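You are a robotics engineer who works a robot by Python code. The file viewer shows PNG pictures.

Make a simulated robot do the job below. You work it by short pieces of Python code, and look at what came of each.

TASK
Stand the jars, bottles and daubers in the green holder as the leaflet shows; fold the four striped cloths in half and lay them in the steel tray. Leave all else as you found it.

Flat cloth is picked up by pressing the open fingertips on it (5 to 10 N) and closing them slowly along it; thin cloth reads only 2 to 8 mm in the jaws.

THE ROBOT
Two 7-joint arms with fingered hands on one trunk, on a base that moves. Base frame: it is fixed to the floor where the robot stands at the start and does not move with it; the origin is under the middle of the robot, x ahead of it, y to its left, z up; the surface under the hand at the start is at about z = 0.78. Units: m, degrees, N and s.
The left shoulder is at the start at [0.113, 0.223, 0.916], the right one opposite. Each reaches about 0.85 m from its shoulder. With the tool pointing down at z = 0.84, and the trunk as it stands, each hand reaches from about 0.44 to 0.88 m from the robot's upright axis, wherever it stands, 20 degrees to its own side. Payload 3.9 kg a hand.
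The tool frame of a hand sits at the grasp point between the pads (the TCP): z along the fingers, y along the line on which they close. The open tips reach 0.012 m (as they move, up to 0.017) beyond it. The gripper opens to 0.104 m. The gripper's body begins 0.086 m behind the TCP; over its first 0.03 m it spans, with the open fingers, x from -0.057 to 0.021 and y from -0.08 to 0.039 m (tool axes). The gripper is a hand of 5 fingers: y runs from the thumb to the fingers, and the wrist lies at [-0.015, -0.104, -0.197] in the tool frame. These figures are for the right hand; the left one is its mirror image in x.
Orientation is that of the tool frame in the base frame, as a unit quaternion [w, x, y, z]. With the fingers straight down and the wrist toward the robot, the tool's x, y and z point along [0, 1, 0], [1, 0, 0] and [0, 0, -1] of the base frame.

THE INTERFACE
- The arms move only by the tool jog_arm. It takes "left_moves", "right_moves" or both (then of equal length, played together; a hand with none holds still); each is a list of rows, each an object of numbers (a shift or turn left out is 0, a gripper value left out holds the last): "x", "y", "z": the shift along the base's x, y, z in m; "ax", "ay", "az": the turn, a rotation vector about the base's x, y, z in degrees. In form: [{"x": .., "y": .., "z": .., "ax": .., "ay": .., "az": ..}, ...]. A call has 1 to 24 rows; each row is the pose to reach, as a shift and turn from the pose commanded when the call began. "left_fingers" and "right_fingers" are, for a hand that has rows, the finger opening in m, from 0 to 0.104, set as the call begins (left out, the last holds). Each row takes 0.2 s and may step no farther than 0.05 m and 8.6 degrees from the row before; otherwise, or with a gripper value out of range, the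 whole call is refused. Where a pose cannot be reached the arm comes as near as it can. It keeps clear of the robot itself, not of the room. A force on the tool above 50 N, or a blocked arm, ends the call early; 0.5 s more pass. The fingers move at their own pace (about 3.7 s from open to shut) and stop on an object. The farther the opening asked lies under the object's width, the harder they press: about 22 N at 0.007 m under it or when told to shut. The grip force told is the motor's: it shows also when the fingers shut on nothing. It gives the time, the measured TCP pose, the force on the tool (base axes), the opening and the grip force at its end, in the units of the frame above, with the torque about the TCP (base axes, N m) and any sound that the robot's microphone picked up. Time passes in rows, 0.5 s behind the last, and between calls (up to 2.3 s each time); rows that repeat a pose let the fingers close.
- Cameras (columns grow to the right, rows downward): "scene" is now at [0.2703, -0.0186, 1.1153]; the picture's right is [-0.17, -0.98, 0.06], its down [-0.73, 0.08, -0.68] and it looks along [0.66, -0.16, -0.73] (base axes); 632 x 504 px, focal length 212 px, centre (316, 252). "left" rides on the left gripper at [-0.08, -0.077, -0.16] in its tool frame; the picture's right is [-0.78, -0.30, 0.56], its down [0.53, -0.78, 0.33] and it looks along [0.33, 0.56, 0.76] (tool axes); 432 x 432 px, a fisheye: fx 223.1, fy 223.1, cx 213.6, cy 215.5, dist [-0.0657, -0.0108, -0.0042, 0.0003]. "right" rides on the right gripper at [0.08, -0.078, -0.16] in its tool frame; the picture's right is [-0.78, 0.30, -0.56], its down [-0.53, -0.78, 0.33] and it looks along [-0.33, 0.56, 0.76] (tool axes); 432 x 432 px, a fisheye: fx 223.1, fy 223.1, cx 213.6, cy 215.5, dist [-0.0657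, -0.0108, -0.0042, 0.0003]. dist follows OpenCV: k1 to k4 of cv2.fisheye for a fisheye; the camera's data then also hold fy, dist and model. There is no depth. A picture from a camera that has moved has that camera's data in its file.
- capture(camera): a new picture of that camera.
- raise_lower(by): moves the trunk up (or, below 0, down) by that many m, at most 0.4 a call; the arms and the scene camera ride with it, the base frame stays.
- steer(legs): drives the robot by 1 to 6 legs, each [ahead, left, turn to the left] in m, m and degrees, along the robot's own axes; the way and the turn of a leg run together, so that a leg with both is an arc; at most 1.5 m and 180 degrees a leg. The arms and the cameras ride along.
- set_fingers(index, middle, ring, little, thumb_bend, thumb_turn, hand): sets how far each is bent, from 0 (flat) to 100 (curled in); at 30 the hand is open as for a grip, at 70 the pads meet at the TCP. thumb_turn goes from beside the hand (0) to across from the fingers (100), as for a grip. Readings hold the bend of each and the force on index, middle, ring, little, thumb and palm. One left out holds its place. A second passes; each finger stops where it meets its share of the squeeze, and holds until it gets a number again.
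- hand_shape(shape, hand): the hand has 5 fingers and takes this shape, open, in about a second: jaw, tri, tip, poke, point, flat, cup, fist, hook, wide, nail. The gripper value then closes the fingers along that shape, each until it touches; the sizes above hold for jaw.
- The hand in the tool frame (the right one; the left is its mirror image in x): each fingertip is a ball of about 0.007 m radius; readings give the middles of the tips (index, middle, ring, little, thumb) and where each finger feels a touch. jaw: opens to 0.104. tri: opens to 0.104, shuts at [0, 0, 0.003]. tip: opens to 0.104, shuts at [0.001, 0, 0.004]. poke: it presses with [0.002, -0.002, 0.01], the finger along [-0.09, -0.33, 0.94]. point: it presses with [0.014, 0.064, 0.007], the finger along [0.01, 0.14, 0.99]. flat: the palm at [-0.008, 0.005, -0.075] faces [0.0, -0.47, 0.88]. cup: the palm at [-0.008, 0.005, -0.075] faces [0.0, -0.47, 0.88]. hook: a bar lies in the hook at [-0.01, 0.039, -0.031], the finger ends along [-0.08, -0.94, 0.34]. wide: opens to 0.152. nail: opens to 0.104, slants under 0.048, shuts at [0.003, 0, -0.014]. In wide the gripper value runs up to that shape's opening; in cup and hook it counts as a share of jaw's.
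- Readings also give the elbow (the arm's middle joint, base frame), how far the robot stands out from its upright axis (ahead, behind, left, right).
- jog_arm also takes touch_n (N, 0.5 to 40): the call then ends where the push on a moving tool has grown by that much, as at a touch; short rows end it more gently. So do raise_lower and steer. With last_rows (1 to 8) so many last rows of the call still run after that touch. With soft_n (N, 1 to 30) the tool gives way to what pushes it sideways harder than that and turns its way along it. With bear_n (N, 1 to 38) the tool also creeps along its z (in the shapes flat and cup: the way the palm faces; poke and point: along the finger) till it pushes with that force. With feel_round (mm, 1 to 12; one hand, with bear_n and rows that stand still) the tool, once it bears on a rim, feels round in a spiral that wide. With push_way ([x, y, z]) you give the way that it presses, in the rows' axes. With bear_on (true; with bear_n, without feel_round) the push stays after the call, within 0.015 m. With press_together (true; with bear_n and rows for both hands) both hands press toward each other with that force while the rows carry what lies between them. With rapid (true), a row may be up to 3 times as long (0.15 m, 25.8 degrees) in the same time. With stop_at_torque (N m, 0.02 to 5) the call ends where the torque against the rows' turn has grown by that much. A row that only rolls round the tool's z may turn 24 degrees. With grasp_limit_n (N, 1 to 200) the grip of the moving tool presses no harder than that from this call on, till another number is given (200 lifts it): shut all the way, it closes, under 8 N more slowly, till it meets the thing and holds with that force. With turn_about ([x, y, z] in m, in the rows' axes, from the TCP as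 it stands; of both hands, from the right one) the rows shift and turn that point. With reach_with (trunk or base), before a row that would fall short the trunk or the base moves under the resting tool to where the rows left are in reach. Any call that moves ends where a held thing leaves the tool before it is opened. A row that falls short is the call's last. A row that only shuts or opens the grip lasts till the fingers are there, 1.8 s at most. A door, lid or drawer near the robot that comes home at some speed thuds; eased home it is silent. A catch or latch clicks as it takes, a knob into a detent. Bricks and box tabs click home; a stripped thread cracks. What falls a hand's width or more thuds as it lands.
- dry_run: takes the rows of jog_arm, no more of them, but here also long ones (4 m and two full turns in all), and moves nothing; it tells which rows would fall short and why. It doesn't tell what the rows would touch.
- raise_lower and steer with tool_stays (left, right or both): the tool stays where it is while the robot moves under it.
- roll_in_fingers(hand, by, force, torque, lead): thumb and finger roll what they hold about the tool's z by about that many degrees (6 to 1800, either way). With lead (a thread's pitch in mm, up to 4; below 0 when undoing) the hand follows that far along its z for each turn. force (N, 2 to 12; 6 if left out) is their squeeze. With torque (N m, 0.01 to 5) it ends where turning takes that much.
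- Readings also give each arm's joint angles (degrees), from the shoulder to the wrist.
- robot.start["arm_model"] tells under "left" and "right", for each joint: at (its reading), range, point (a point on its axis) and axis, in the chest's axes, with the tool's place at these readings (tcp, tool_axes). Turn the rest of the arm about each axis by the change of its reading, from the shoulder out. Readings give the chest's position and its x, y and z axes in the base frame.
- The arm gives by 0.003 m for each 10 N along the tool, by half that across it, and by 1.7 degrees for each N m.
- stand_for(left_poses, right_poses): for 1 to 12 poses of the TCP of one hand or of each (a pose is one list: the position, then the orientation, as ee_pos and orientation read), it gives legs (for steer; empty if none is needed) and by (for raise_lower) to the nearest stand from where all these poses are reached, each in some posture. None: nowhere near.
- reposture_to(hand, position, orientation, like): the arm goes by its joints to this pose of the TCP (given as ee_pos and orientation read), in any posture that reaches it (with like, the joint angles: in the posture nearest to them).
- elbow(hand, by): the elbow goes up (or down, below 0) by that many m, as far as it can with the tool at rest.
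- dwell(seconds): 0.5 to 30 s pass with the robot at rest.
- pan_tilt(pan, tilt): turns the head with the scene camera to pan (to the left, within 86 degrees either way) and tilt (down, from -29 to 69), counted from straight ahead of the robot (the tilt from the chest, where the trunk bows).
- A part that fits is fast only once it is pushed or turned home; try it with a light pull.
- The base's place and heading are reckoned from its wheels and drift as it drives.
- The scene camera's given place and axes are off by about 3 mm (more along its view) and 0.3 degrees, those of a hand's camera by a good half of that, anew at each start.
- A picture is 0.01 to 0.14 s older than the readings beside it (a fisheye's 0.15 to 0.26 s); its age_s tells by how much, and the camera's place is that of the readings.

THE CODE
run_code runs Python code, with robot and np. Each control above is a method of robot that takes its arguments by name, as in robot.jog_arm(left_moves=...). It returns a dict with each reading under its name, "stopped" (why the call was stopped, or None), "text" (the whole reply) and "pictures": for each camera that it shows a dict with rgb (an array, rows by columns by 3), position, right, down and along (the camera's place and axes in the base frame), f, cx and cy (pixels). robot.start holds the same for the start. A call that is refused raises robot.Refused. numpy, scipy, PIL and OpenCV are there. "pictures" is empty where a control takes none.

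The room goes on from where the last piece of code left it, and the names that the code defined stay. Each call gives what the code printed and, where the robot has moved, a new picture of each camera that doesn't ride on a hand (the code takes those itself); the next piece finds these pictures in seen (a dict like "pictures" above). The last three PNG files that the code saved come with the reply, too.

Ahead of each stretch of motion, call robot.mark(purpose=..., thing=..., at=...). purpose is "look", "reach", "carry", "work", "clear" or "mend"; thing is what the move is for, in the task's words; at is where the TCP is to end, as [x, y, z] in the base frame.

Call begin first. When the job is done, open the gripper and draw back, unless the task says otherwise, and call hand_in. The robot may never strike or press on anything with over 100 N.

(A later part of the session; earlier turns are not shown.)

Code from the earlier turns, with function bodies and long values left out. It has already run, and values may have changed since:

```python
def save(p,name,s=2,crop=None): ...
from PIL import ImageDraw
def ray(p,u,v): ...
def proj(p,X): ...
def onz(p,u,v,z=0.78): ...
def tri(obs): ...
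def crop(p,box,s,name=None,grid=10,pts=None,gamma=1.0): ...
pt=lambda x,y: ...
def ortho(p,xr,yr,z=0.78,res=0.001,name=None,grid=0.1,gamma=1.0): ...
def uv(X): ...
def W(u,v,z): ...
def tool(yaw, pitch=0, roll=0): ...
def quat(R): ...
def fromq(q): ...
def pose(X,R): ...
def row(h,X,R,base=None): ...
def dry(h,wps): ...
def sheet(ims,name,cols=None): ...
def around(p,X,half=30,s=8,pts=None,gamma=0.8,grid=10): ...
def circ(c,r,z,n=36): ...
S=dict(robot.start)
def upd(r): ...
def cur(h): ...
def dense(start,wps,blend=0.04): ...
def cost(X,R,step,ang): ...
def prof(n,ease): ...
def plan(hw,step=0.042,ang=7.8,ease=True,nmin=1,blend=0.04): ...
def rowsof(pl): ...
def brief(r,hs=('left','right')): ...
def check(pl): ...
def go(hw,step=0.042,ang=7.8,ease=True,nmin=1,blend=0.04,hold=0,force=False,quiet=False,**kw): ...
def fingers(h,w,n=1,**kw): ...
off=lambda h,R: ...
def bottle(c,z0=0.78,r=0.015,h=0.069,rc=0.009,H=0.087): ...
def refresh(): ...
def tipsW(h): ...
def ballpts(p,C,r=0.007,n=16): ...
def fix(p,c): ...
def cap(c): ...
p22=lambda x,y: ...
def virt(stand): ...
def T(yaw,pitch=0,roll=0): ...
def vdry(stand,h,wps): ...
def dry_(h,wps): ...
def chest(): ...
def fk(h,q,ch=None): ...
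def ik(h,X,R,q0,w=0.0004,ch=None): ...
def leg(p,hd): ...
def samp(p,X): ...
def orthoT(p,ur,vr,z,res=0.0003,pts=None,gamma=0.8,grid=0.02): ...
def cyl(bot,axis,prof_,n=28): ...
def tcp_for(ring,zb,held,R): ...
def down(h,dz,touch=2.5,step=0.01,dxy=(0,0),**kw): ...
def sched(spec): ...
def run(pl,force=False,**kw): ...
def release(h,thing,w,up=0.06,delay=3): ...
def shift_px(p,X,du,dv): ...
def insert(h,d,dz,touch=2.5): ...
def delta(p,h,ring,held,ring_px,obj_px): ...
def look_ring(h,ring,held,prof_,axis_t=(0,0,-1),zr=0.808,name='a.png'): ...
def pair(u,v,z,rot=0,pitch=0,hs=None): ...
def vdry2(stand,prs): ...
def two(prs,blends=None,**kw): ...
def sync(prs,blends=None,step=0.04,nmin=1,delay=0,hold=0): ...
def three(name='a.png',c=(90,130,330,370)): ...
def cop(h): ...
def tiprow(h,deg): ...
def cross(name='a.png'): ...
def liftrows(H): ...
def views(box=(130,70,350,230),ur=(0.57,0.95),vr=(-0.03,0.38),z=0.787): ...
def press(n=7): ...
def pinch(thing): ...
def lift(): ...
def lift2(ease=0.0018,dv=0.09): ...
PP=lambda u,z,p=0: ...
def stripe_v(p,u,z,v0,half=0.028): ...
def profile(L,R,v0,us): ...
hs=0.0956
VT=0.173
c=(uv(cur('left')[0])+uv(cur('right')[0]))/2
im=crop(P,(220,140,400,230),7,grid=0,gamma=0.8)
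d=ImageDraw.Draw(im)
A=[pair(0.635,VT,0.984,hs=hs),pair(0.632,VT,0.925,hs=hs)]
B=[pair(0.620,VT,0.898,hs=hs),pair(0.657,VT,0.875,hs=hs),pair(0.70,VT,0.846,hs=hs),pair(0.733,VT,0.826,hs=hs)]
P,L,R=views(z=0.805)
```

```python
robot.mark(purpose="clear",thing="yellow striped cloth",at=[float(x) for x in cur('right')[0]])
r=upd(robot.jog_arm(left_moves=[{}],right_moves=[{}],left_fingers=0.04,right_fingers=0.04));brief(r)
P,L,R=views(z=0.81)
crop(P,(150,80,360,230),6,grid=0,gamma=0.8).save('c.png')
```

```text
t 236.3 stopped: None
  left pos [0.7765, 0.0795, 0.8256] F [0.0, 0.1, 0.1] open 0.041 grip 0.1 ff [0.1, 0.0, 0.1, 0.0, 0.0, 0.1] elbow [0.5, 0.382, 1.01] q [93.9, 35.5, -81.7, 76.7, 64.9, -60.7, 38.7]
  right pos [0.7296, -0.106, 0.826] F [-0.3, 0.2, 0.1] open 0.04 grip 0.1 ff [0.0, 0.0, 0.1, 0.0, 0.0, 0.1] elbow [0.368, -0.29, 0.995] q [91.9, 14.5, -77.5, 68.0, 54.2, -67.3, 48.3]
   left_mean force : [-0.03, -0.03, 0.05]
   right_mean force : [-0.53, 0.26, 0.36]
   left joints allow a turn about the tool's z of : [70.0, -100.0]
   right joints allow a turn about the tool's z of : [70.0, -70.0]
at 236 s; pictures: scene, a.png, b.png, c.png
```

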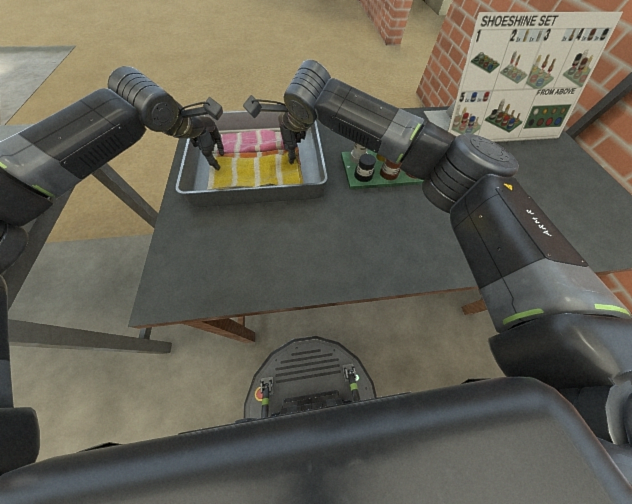

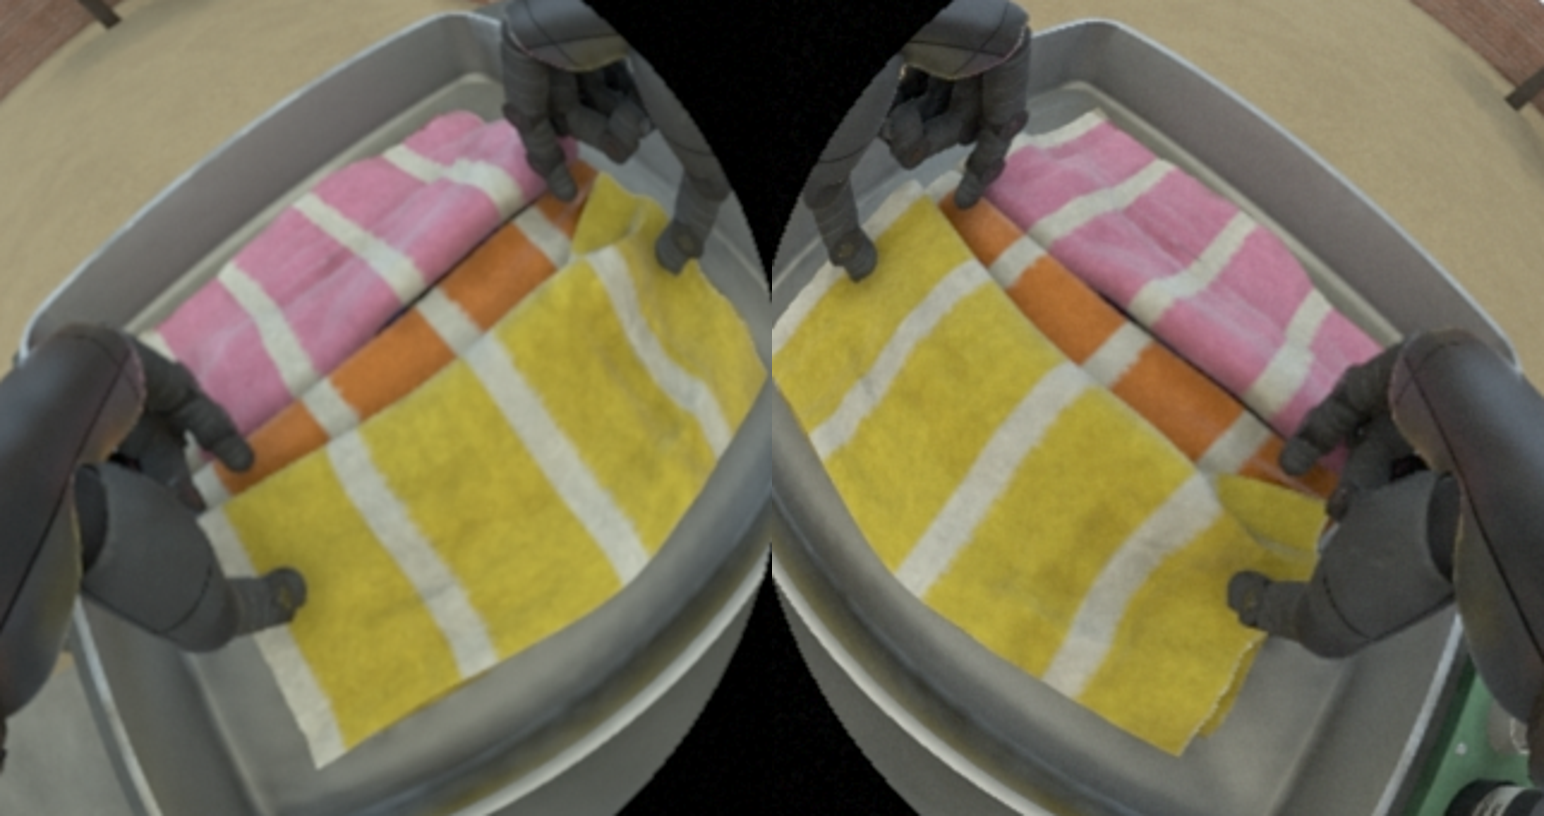

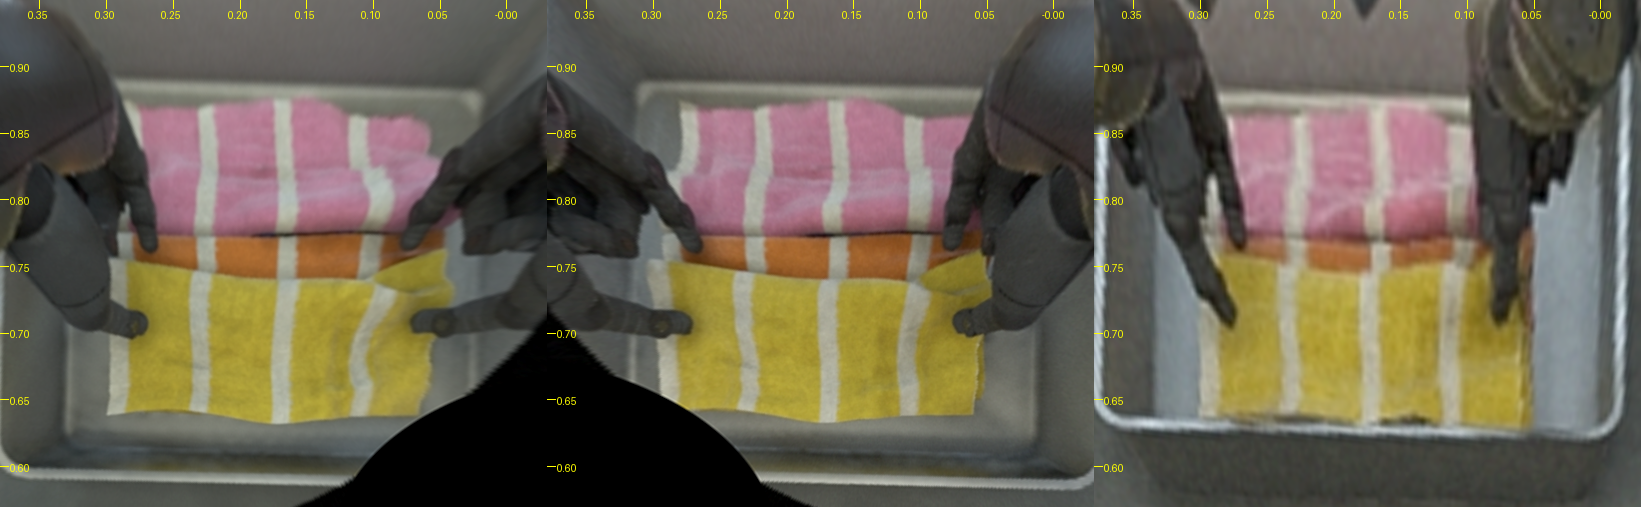

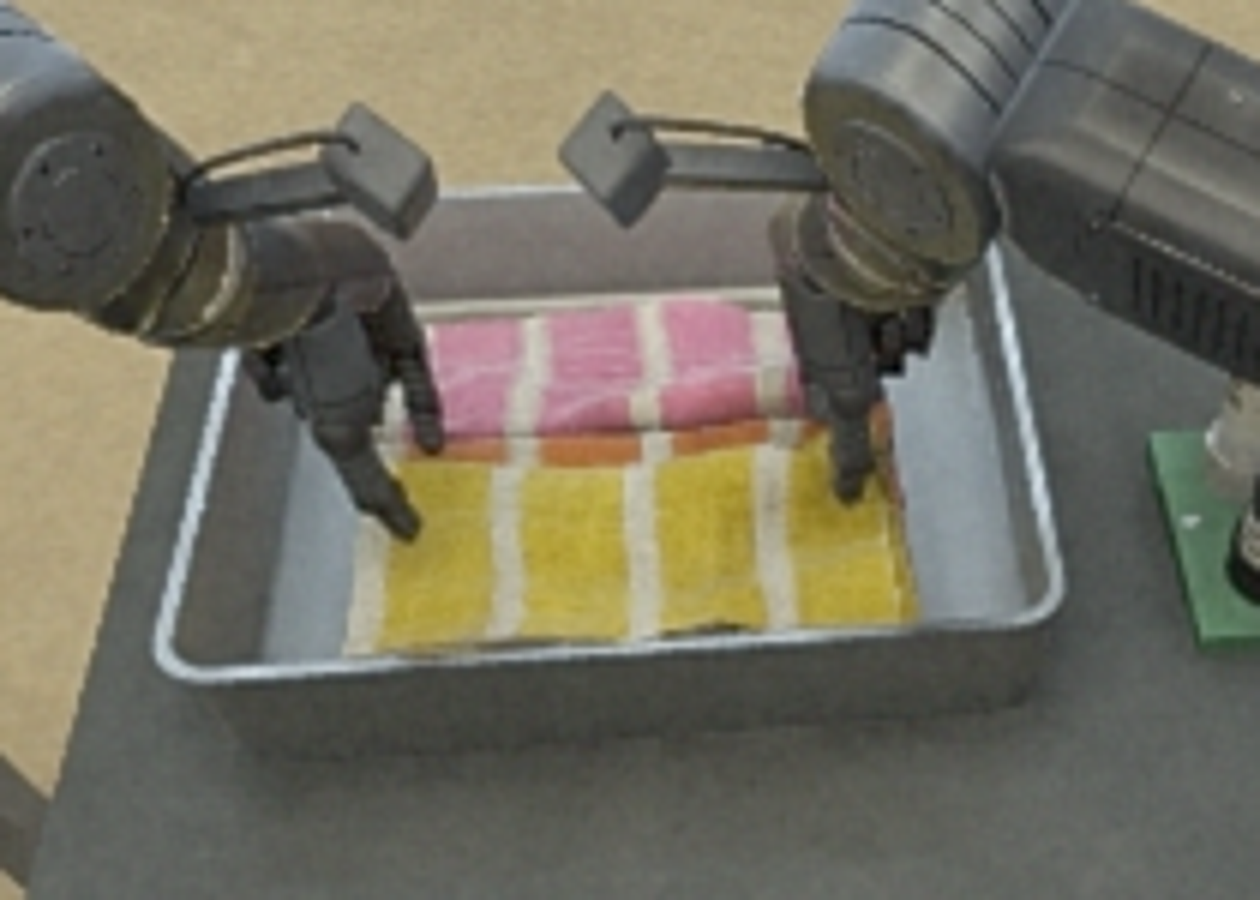

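```python
X=W(0.735,0.07,0.82)
sheet([around(L,X,50,7.5,gamma=0.75,grid=0),around(R,X,80,4.7,gamma=0.75,grid=0),around(P,X,25,15,gamma=0.75,grid=0)],'a.png',3)
for h in('left','right'):
    Xh,Rh=cur(h);print(h,[uv(Xh+Rh.apply(t)).round(3) for t in S[h+'_fingertips']])
for v0 in (0.105,0.168,0.232):
    print(v0,profile(L,R,v0,[0.65,0.67,0.69,0.71,0.73]))
```

```text
left [array([0.76 , 0.265, 0.822]), array([0.73 , 0.28 , 0.871]), array([0.73 , 0.299, 0.879]), array([0.73 , 0.309, 0.886]), array([0.706, 0.273, 0.823])]
right [array([0.761, 0.082, 0.822]), array([0.731, 0.065, 0.872]), array([0.73 , 0.047, 0.88 ]), array([0.731, 0.035, 0.886]), array([0.704, 0.074, 0.823])]
0.105 [0.81  0.808 0.86  0.83  0.824]
0.168 [0.808 0.806 0.81  0.818 0.82 ]
0.232 [0.808 0.808 0.844 0.814 0.818]
at 236 s; pictures: none, as the robot has not moved
```

View a.png

```text
The path a.png is not an absolute path, it should start with `/`. Maybe you meant /a.png?
```

```python
import os;print(os.getcwd(),os.listdir('.'))
X=W(0.735,0.07,0.82)
ims=[around(L,X,50,6,gamma=0.75,grid=0),around(R,X,75,4,gamma=0.75,grid=0),around(P,X,25,12,gamma=0.75,grid=0)]
sheet(ims,'z.png',3)
```

```text
/workdir/runs/start0 ['now.json', '.link', 's0.png', '.new', 'a.png', '.mark', 'c.png', '.shown', 's1.png', 'l0.png', 'printed.txt', 'pics', 'r0.png', 'b.png']
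at 236 s; pictures: z.png
```

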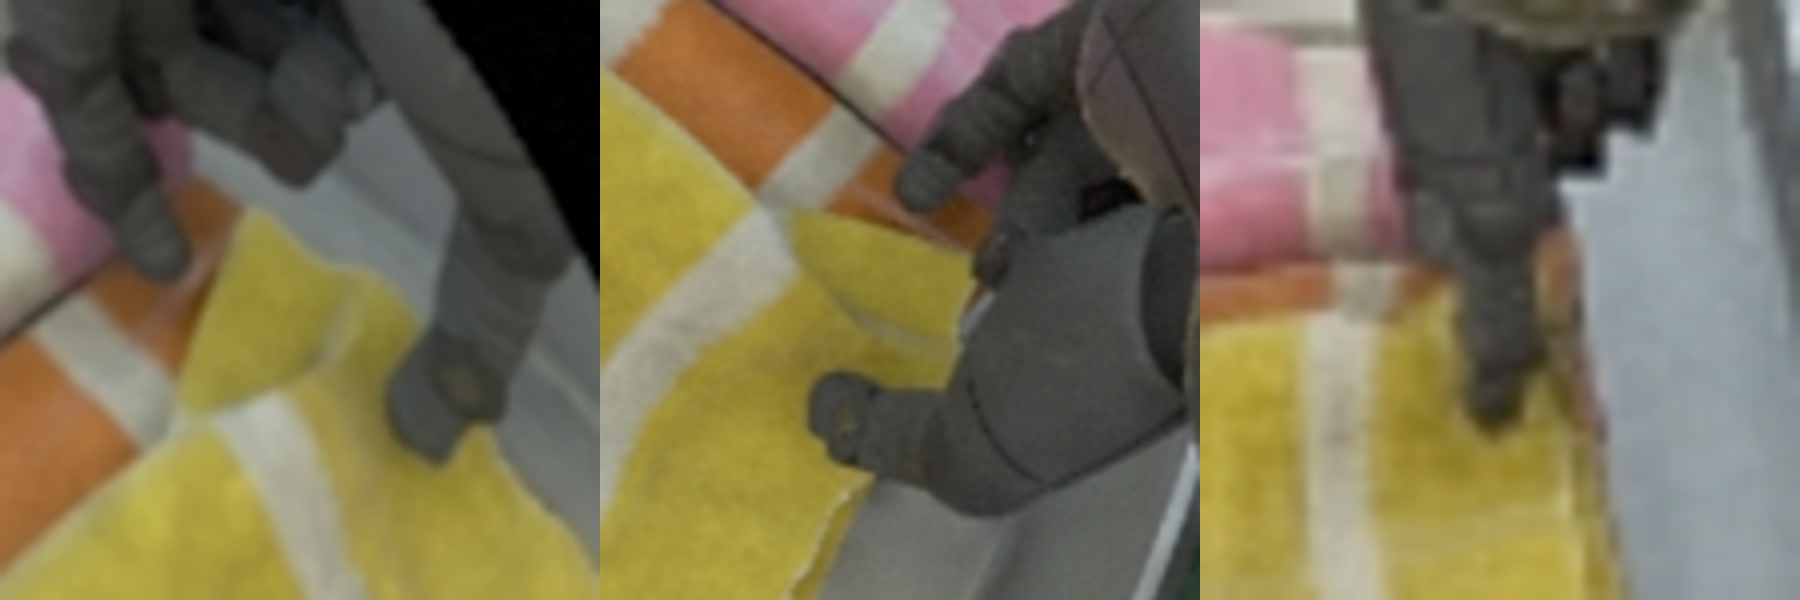

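```python
C=[pair(0.747,VT,0.829,0,0,hs=hs),pair(0.757,VT,0.845,0,0,hs=hs),pair(0.745,VT,0.885,0,0,hs=hs+0.003),pair(0.70,VT,0.925,0,0,hs=hs+0.008)]
pl=sync(C,[0.006,0.01,0.02,0],step=0.018)
for a in pl['right']: print(uv(a[0]).round(3))
robot.mark(purpose="clear",thing="yellow striped cloth",at=[float(x) for x in C[-1]['right'][0]])
r=run(pl)
P,L,R=views(z=0.81)
crop(P,(150,80,360,230),6,grid=0,gamma=0.8).save('c.png')
```

```text
[0.743 0.077 0.828]
[0.754 0.077 0.841]
[0.753 0.076 0.858]
[0.748 0.075 0.874]
[0.739 0.074 0.889]
[0.727 0.072 0.901]
[0.715 0.071 0.912]
[0.705 0.07  0.921]
[0.7   0.069 0.925]
t 238.6 stopped: None
  left pos [0.7471, 0.0945, 0.9251] F [0.1, 0.0, 0.1] open 0.0413 grip 0.0 ff [0.0, 0.0, 0.0, 0.0, 0.0, 0.1] elbow [0.492, 0.406, 1.057] q [103.9, 39.9, -79.7, 84.7, 71.3, -71.0, 40.0]
  right pos [0.696, -0.106, 0.925] F [-0.1, 0.1, 0.4] open 0.04 grip 0.1 ff [0.0, 0.0, 0.0, 0.0, 0.0, 0.0] elbow [0.36, -0.311, 1.042] q [100.3, 18.4, -73.7, 77.4, 60.3, -78.2, 50.3]
   left joints allow a turn about the tool's z of : [90.0, -110.0]
   right joints allow a turn about the tool's z of : [80.0, -90.0]
at 239 s; pictures: scene, a.png, b.png, c.png
```

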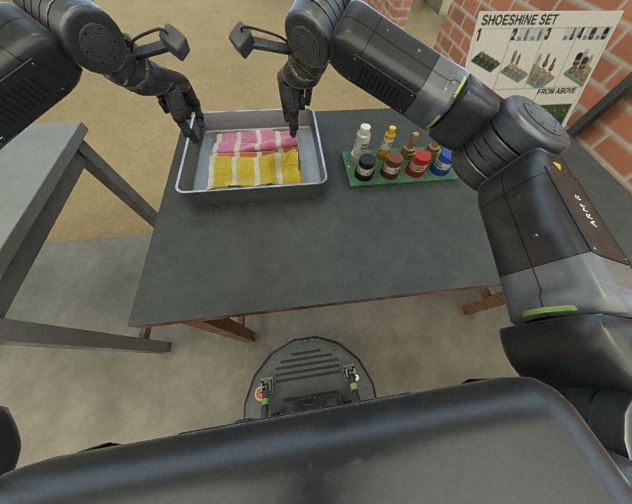

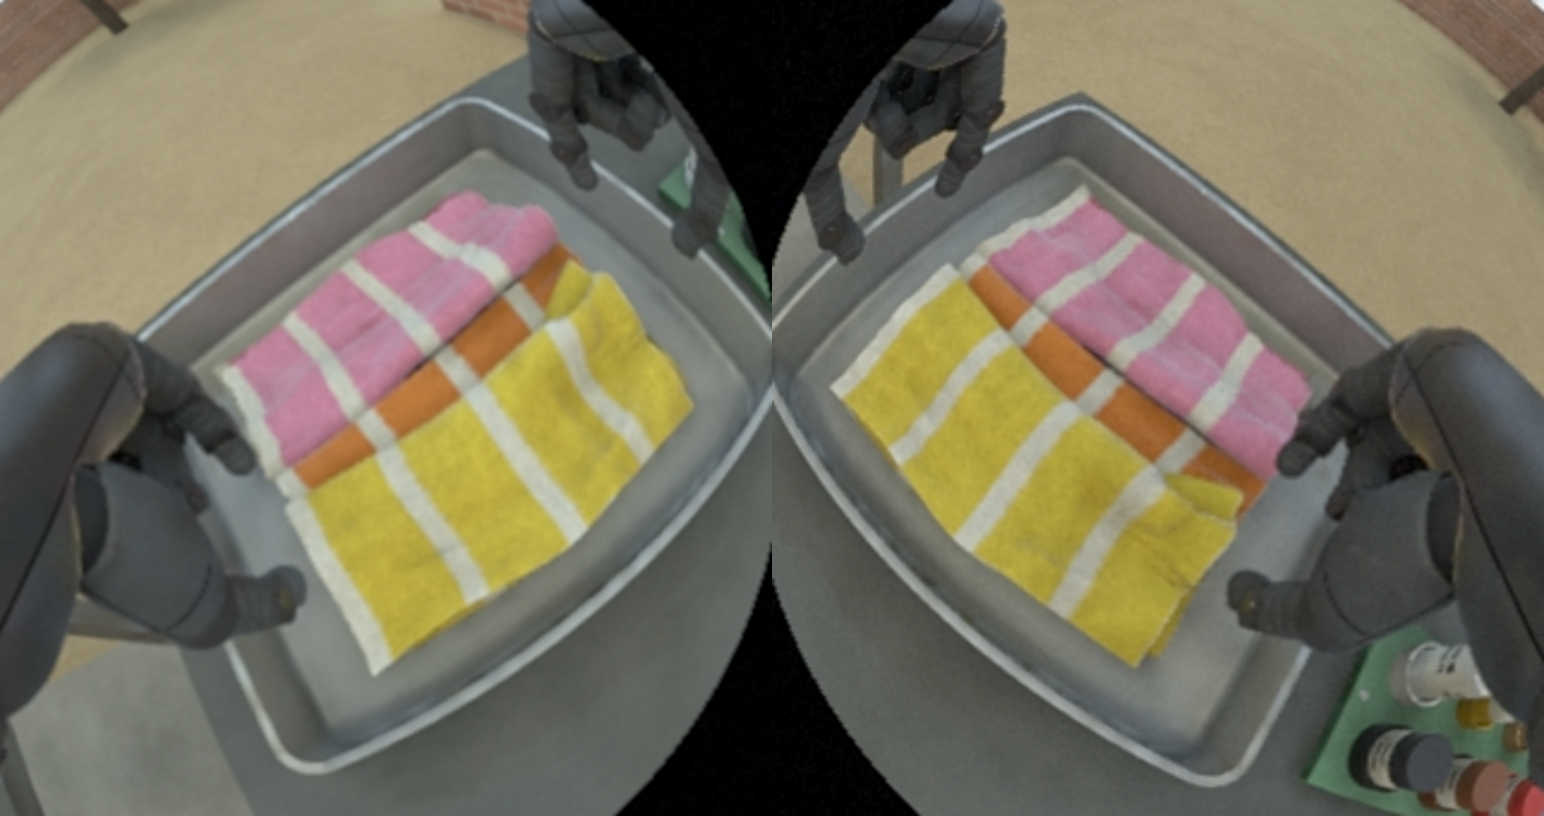

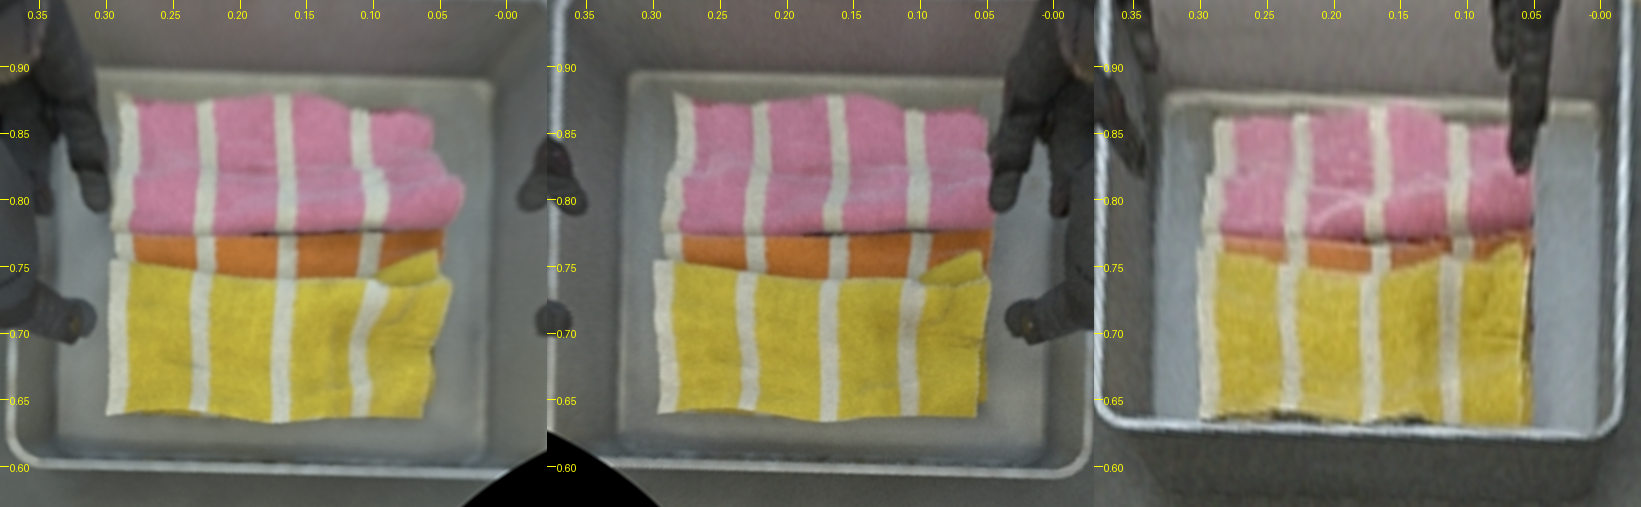

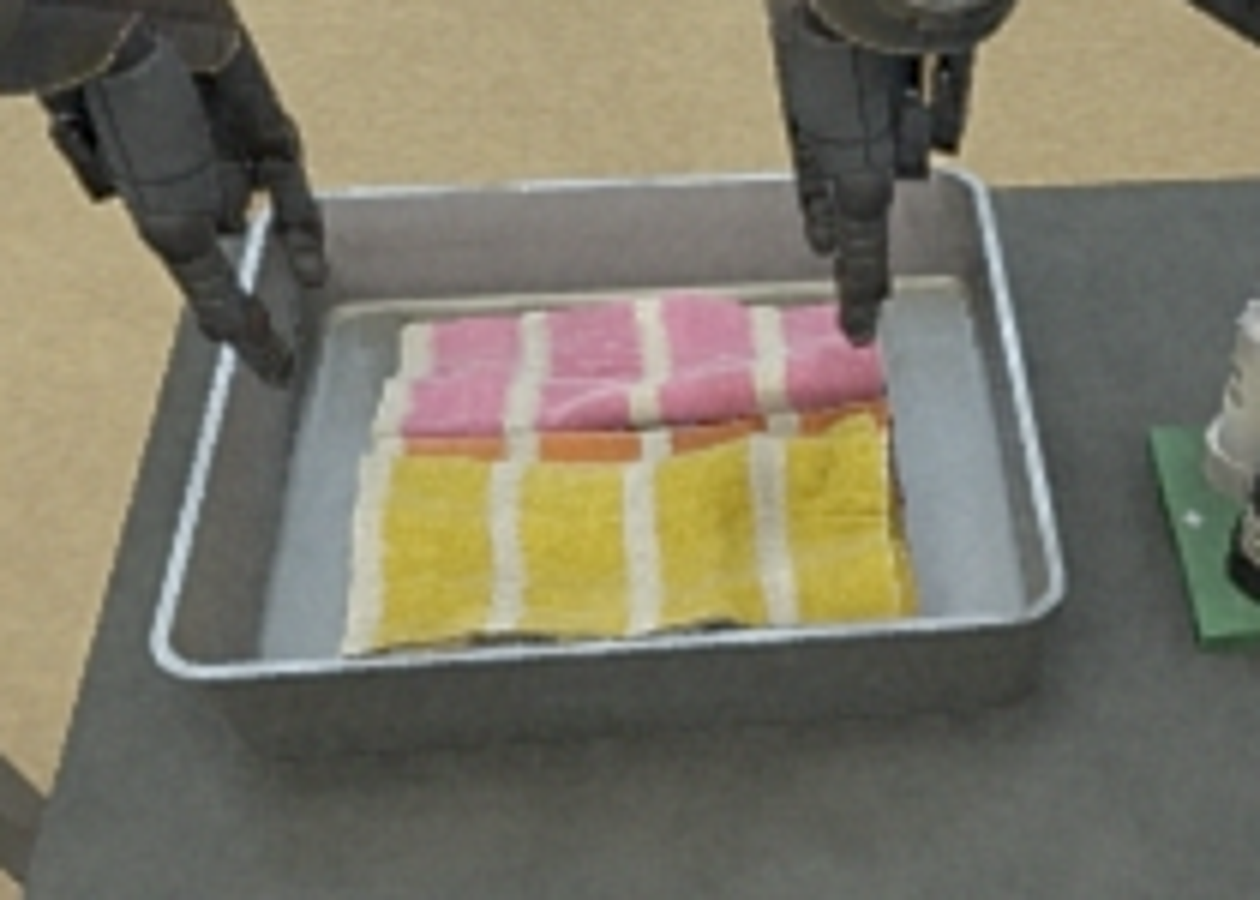

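```python
D=[pair(0.64,VT-0.01,0.955,0,0,hs=0.115),pair(0.50,0.13,0.975,0,0,hs=0.15)]
pl=sync(D,[0.03,0],step=0.035)
robot.mark(purpose="clear",thing="steel tray",at=[float(x) for x in D[-1]['right'][0]])
r=run(pl,left_fingers=0.10,right_fingers=0.10)
P,L,R=cap('scene'),cap('left'),cap('right')
sheet([crop(L,(0,0,432,432),1.9,grid=0,gamma=0.8),crop(R,(0,0,432,432),1.9,grid=0,gamma=0.8)],'a.png')
crop(P,(160,0,632,240),3.6,grid=0,gamma=0.8).save('b.png')
```

```text
t 240.9 stopped: None
  left pos [0.5534, 0.1475, 0.9748] F [0.0, 0.0, 0.1] open 0.097 grip 0.1 ff [0.0, 0.0, 0.0, 0.0, 0.0, 0.1] elbow [0.431, 0.5, 1.079] q [110.9, 58.9, -73.4, 127.4, 79.0, -86.1, 62.3]
  right pos [0.4793, -0.1436, 0.9752] F [-0.1, 0.4, 0.3] open 0.098 grip 0.1 ff [0.0, 0.0, 0.1, 0.0, 0.1, 0.1] elbow [0.258, -0.419, 1.061] q [103.2, 44.4, -64.8, 125.7, 73.0, -95.6, 70.2]
   left joints allow a turn about the tool's z of : [210.0, -140.0]
   right joints allow a turn about the tool's z of : [140.0, -220.0]
at 241 s; pictures: scene, a.png, b.png
```

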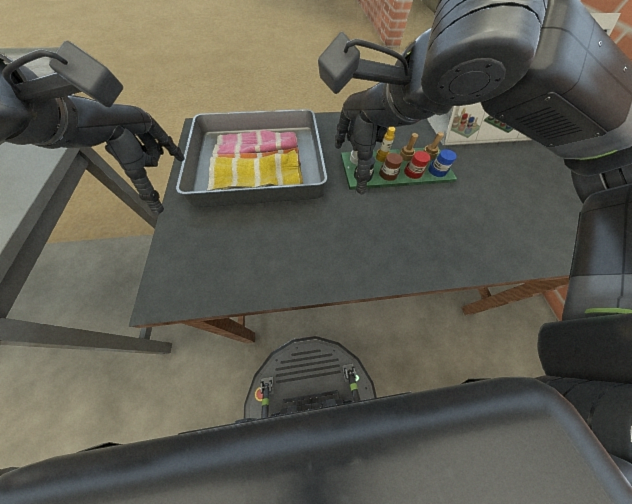

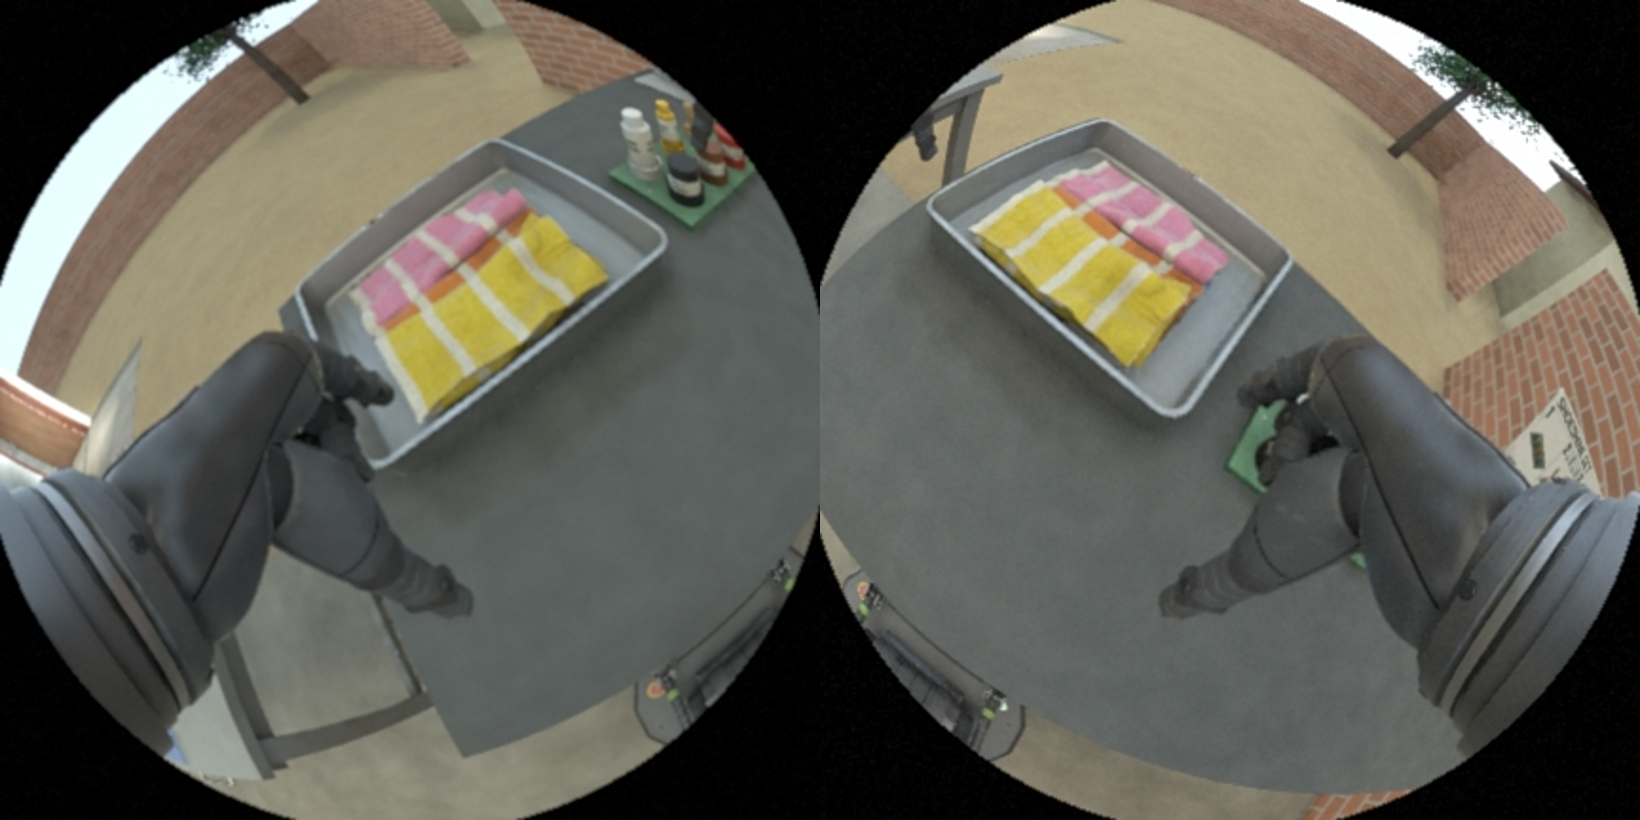

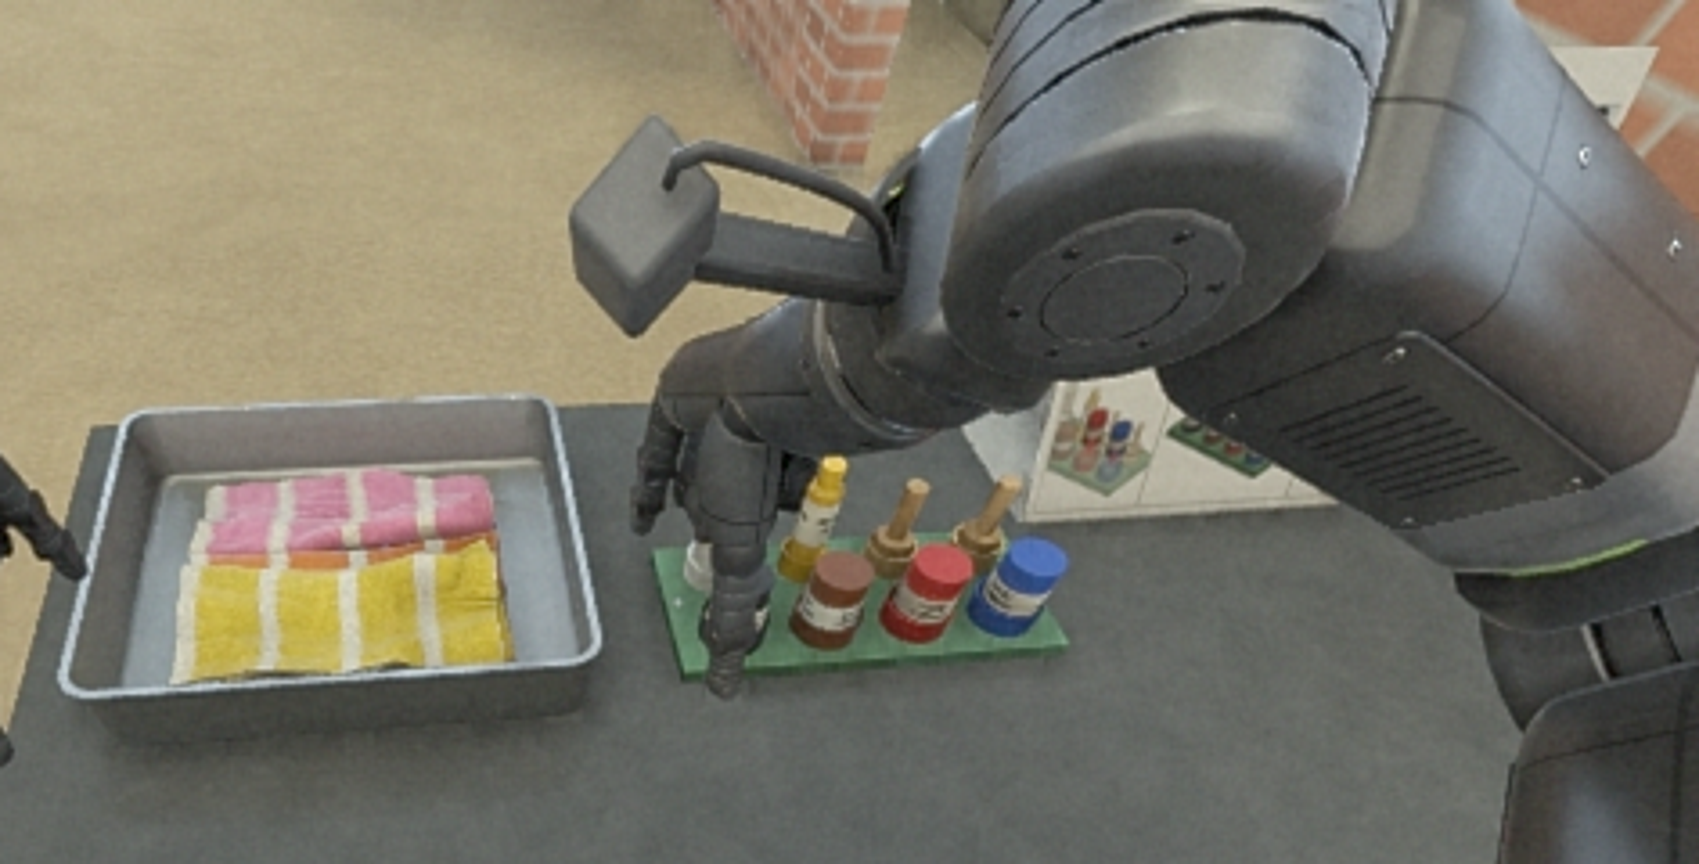

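Request:
hand_in()

```text
Handed in.
```

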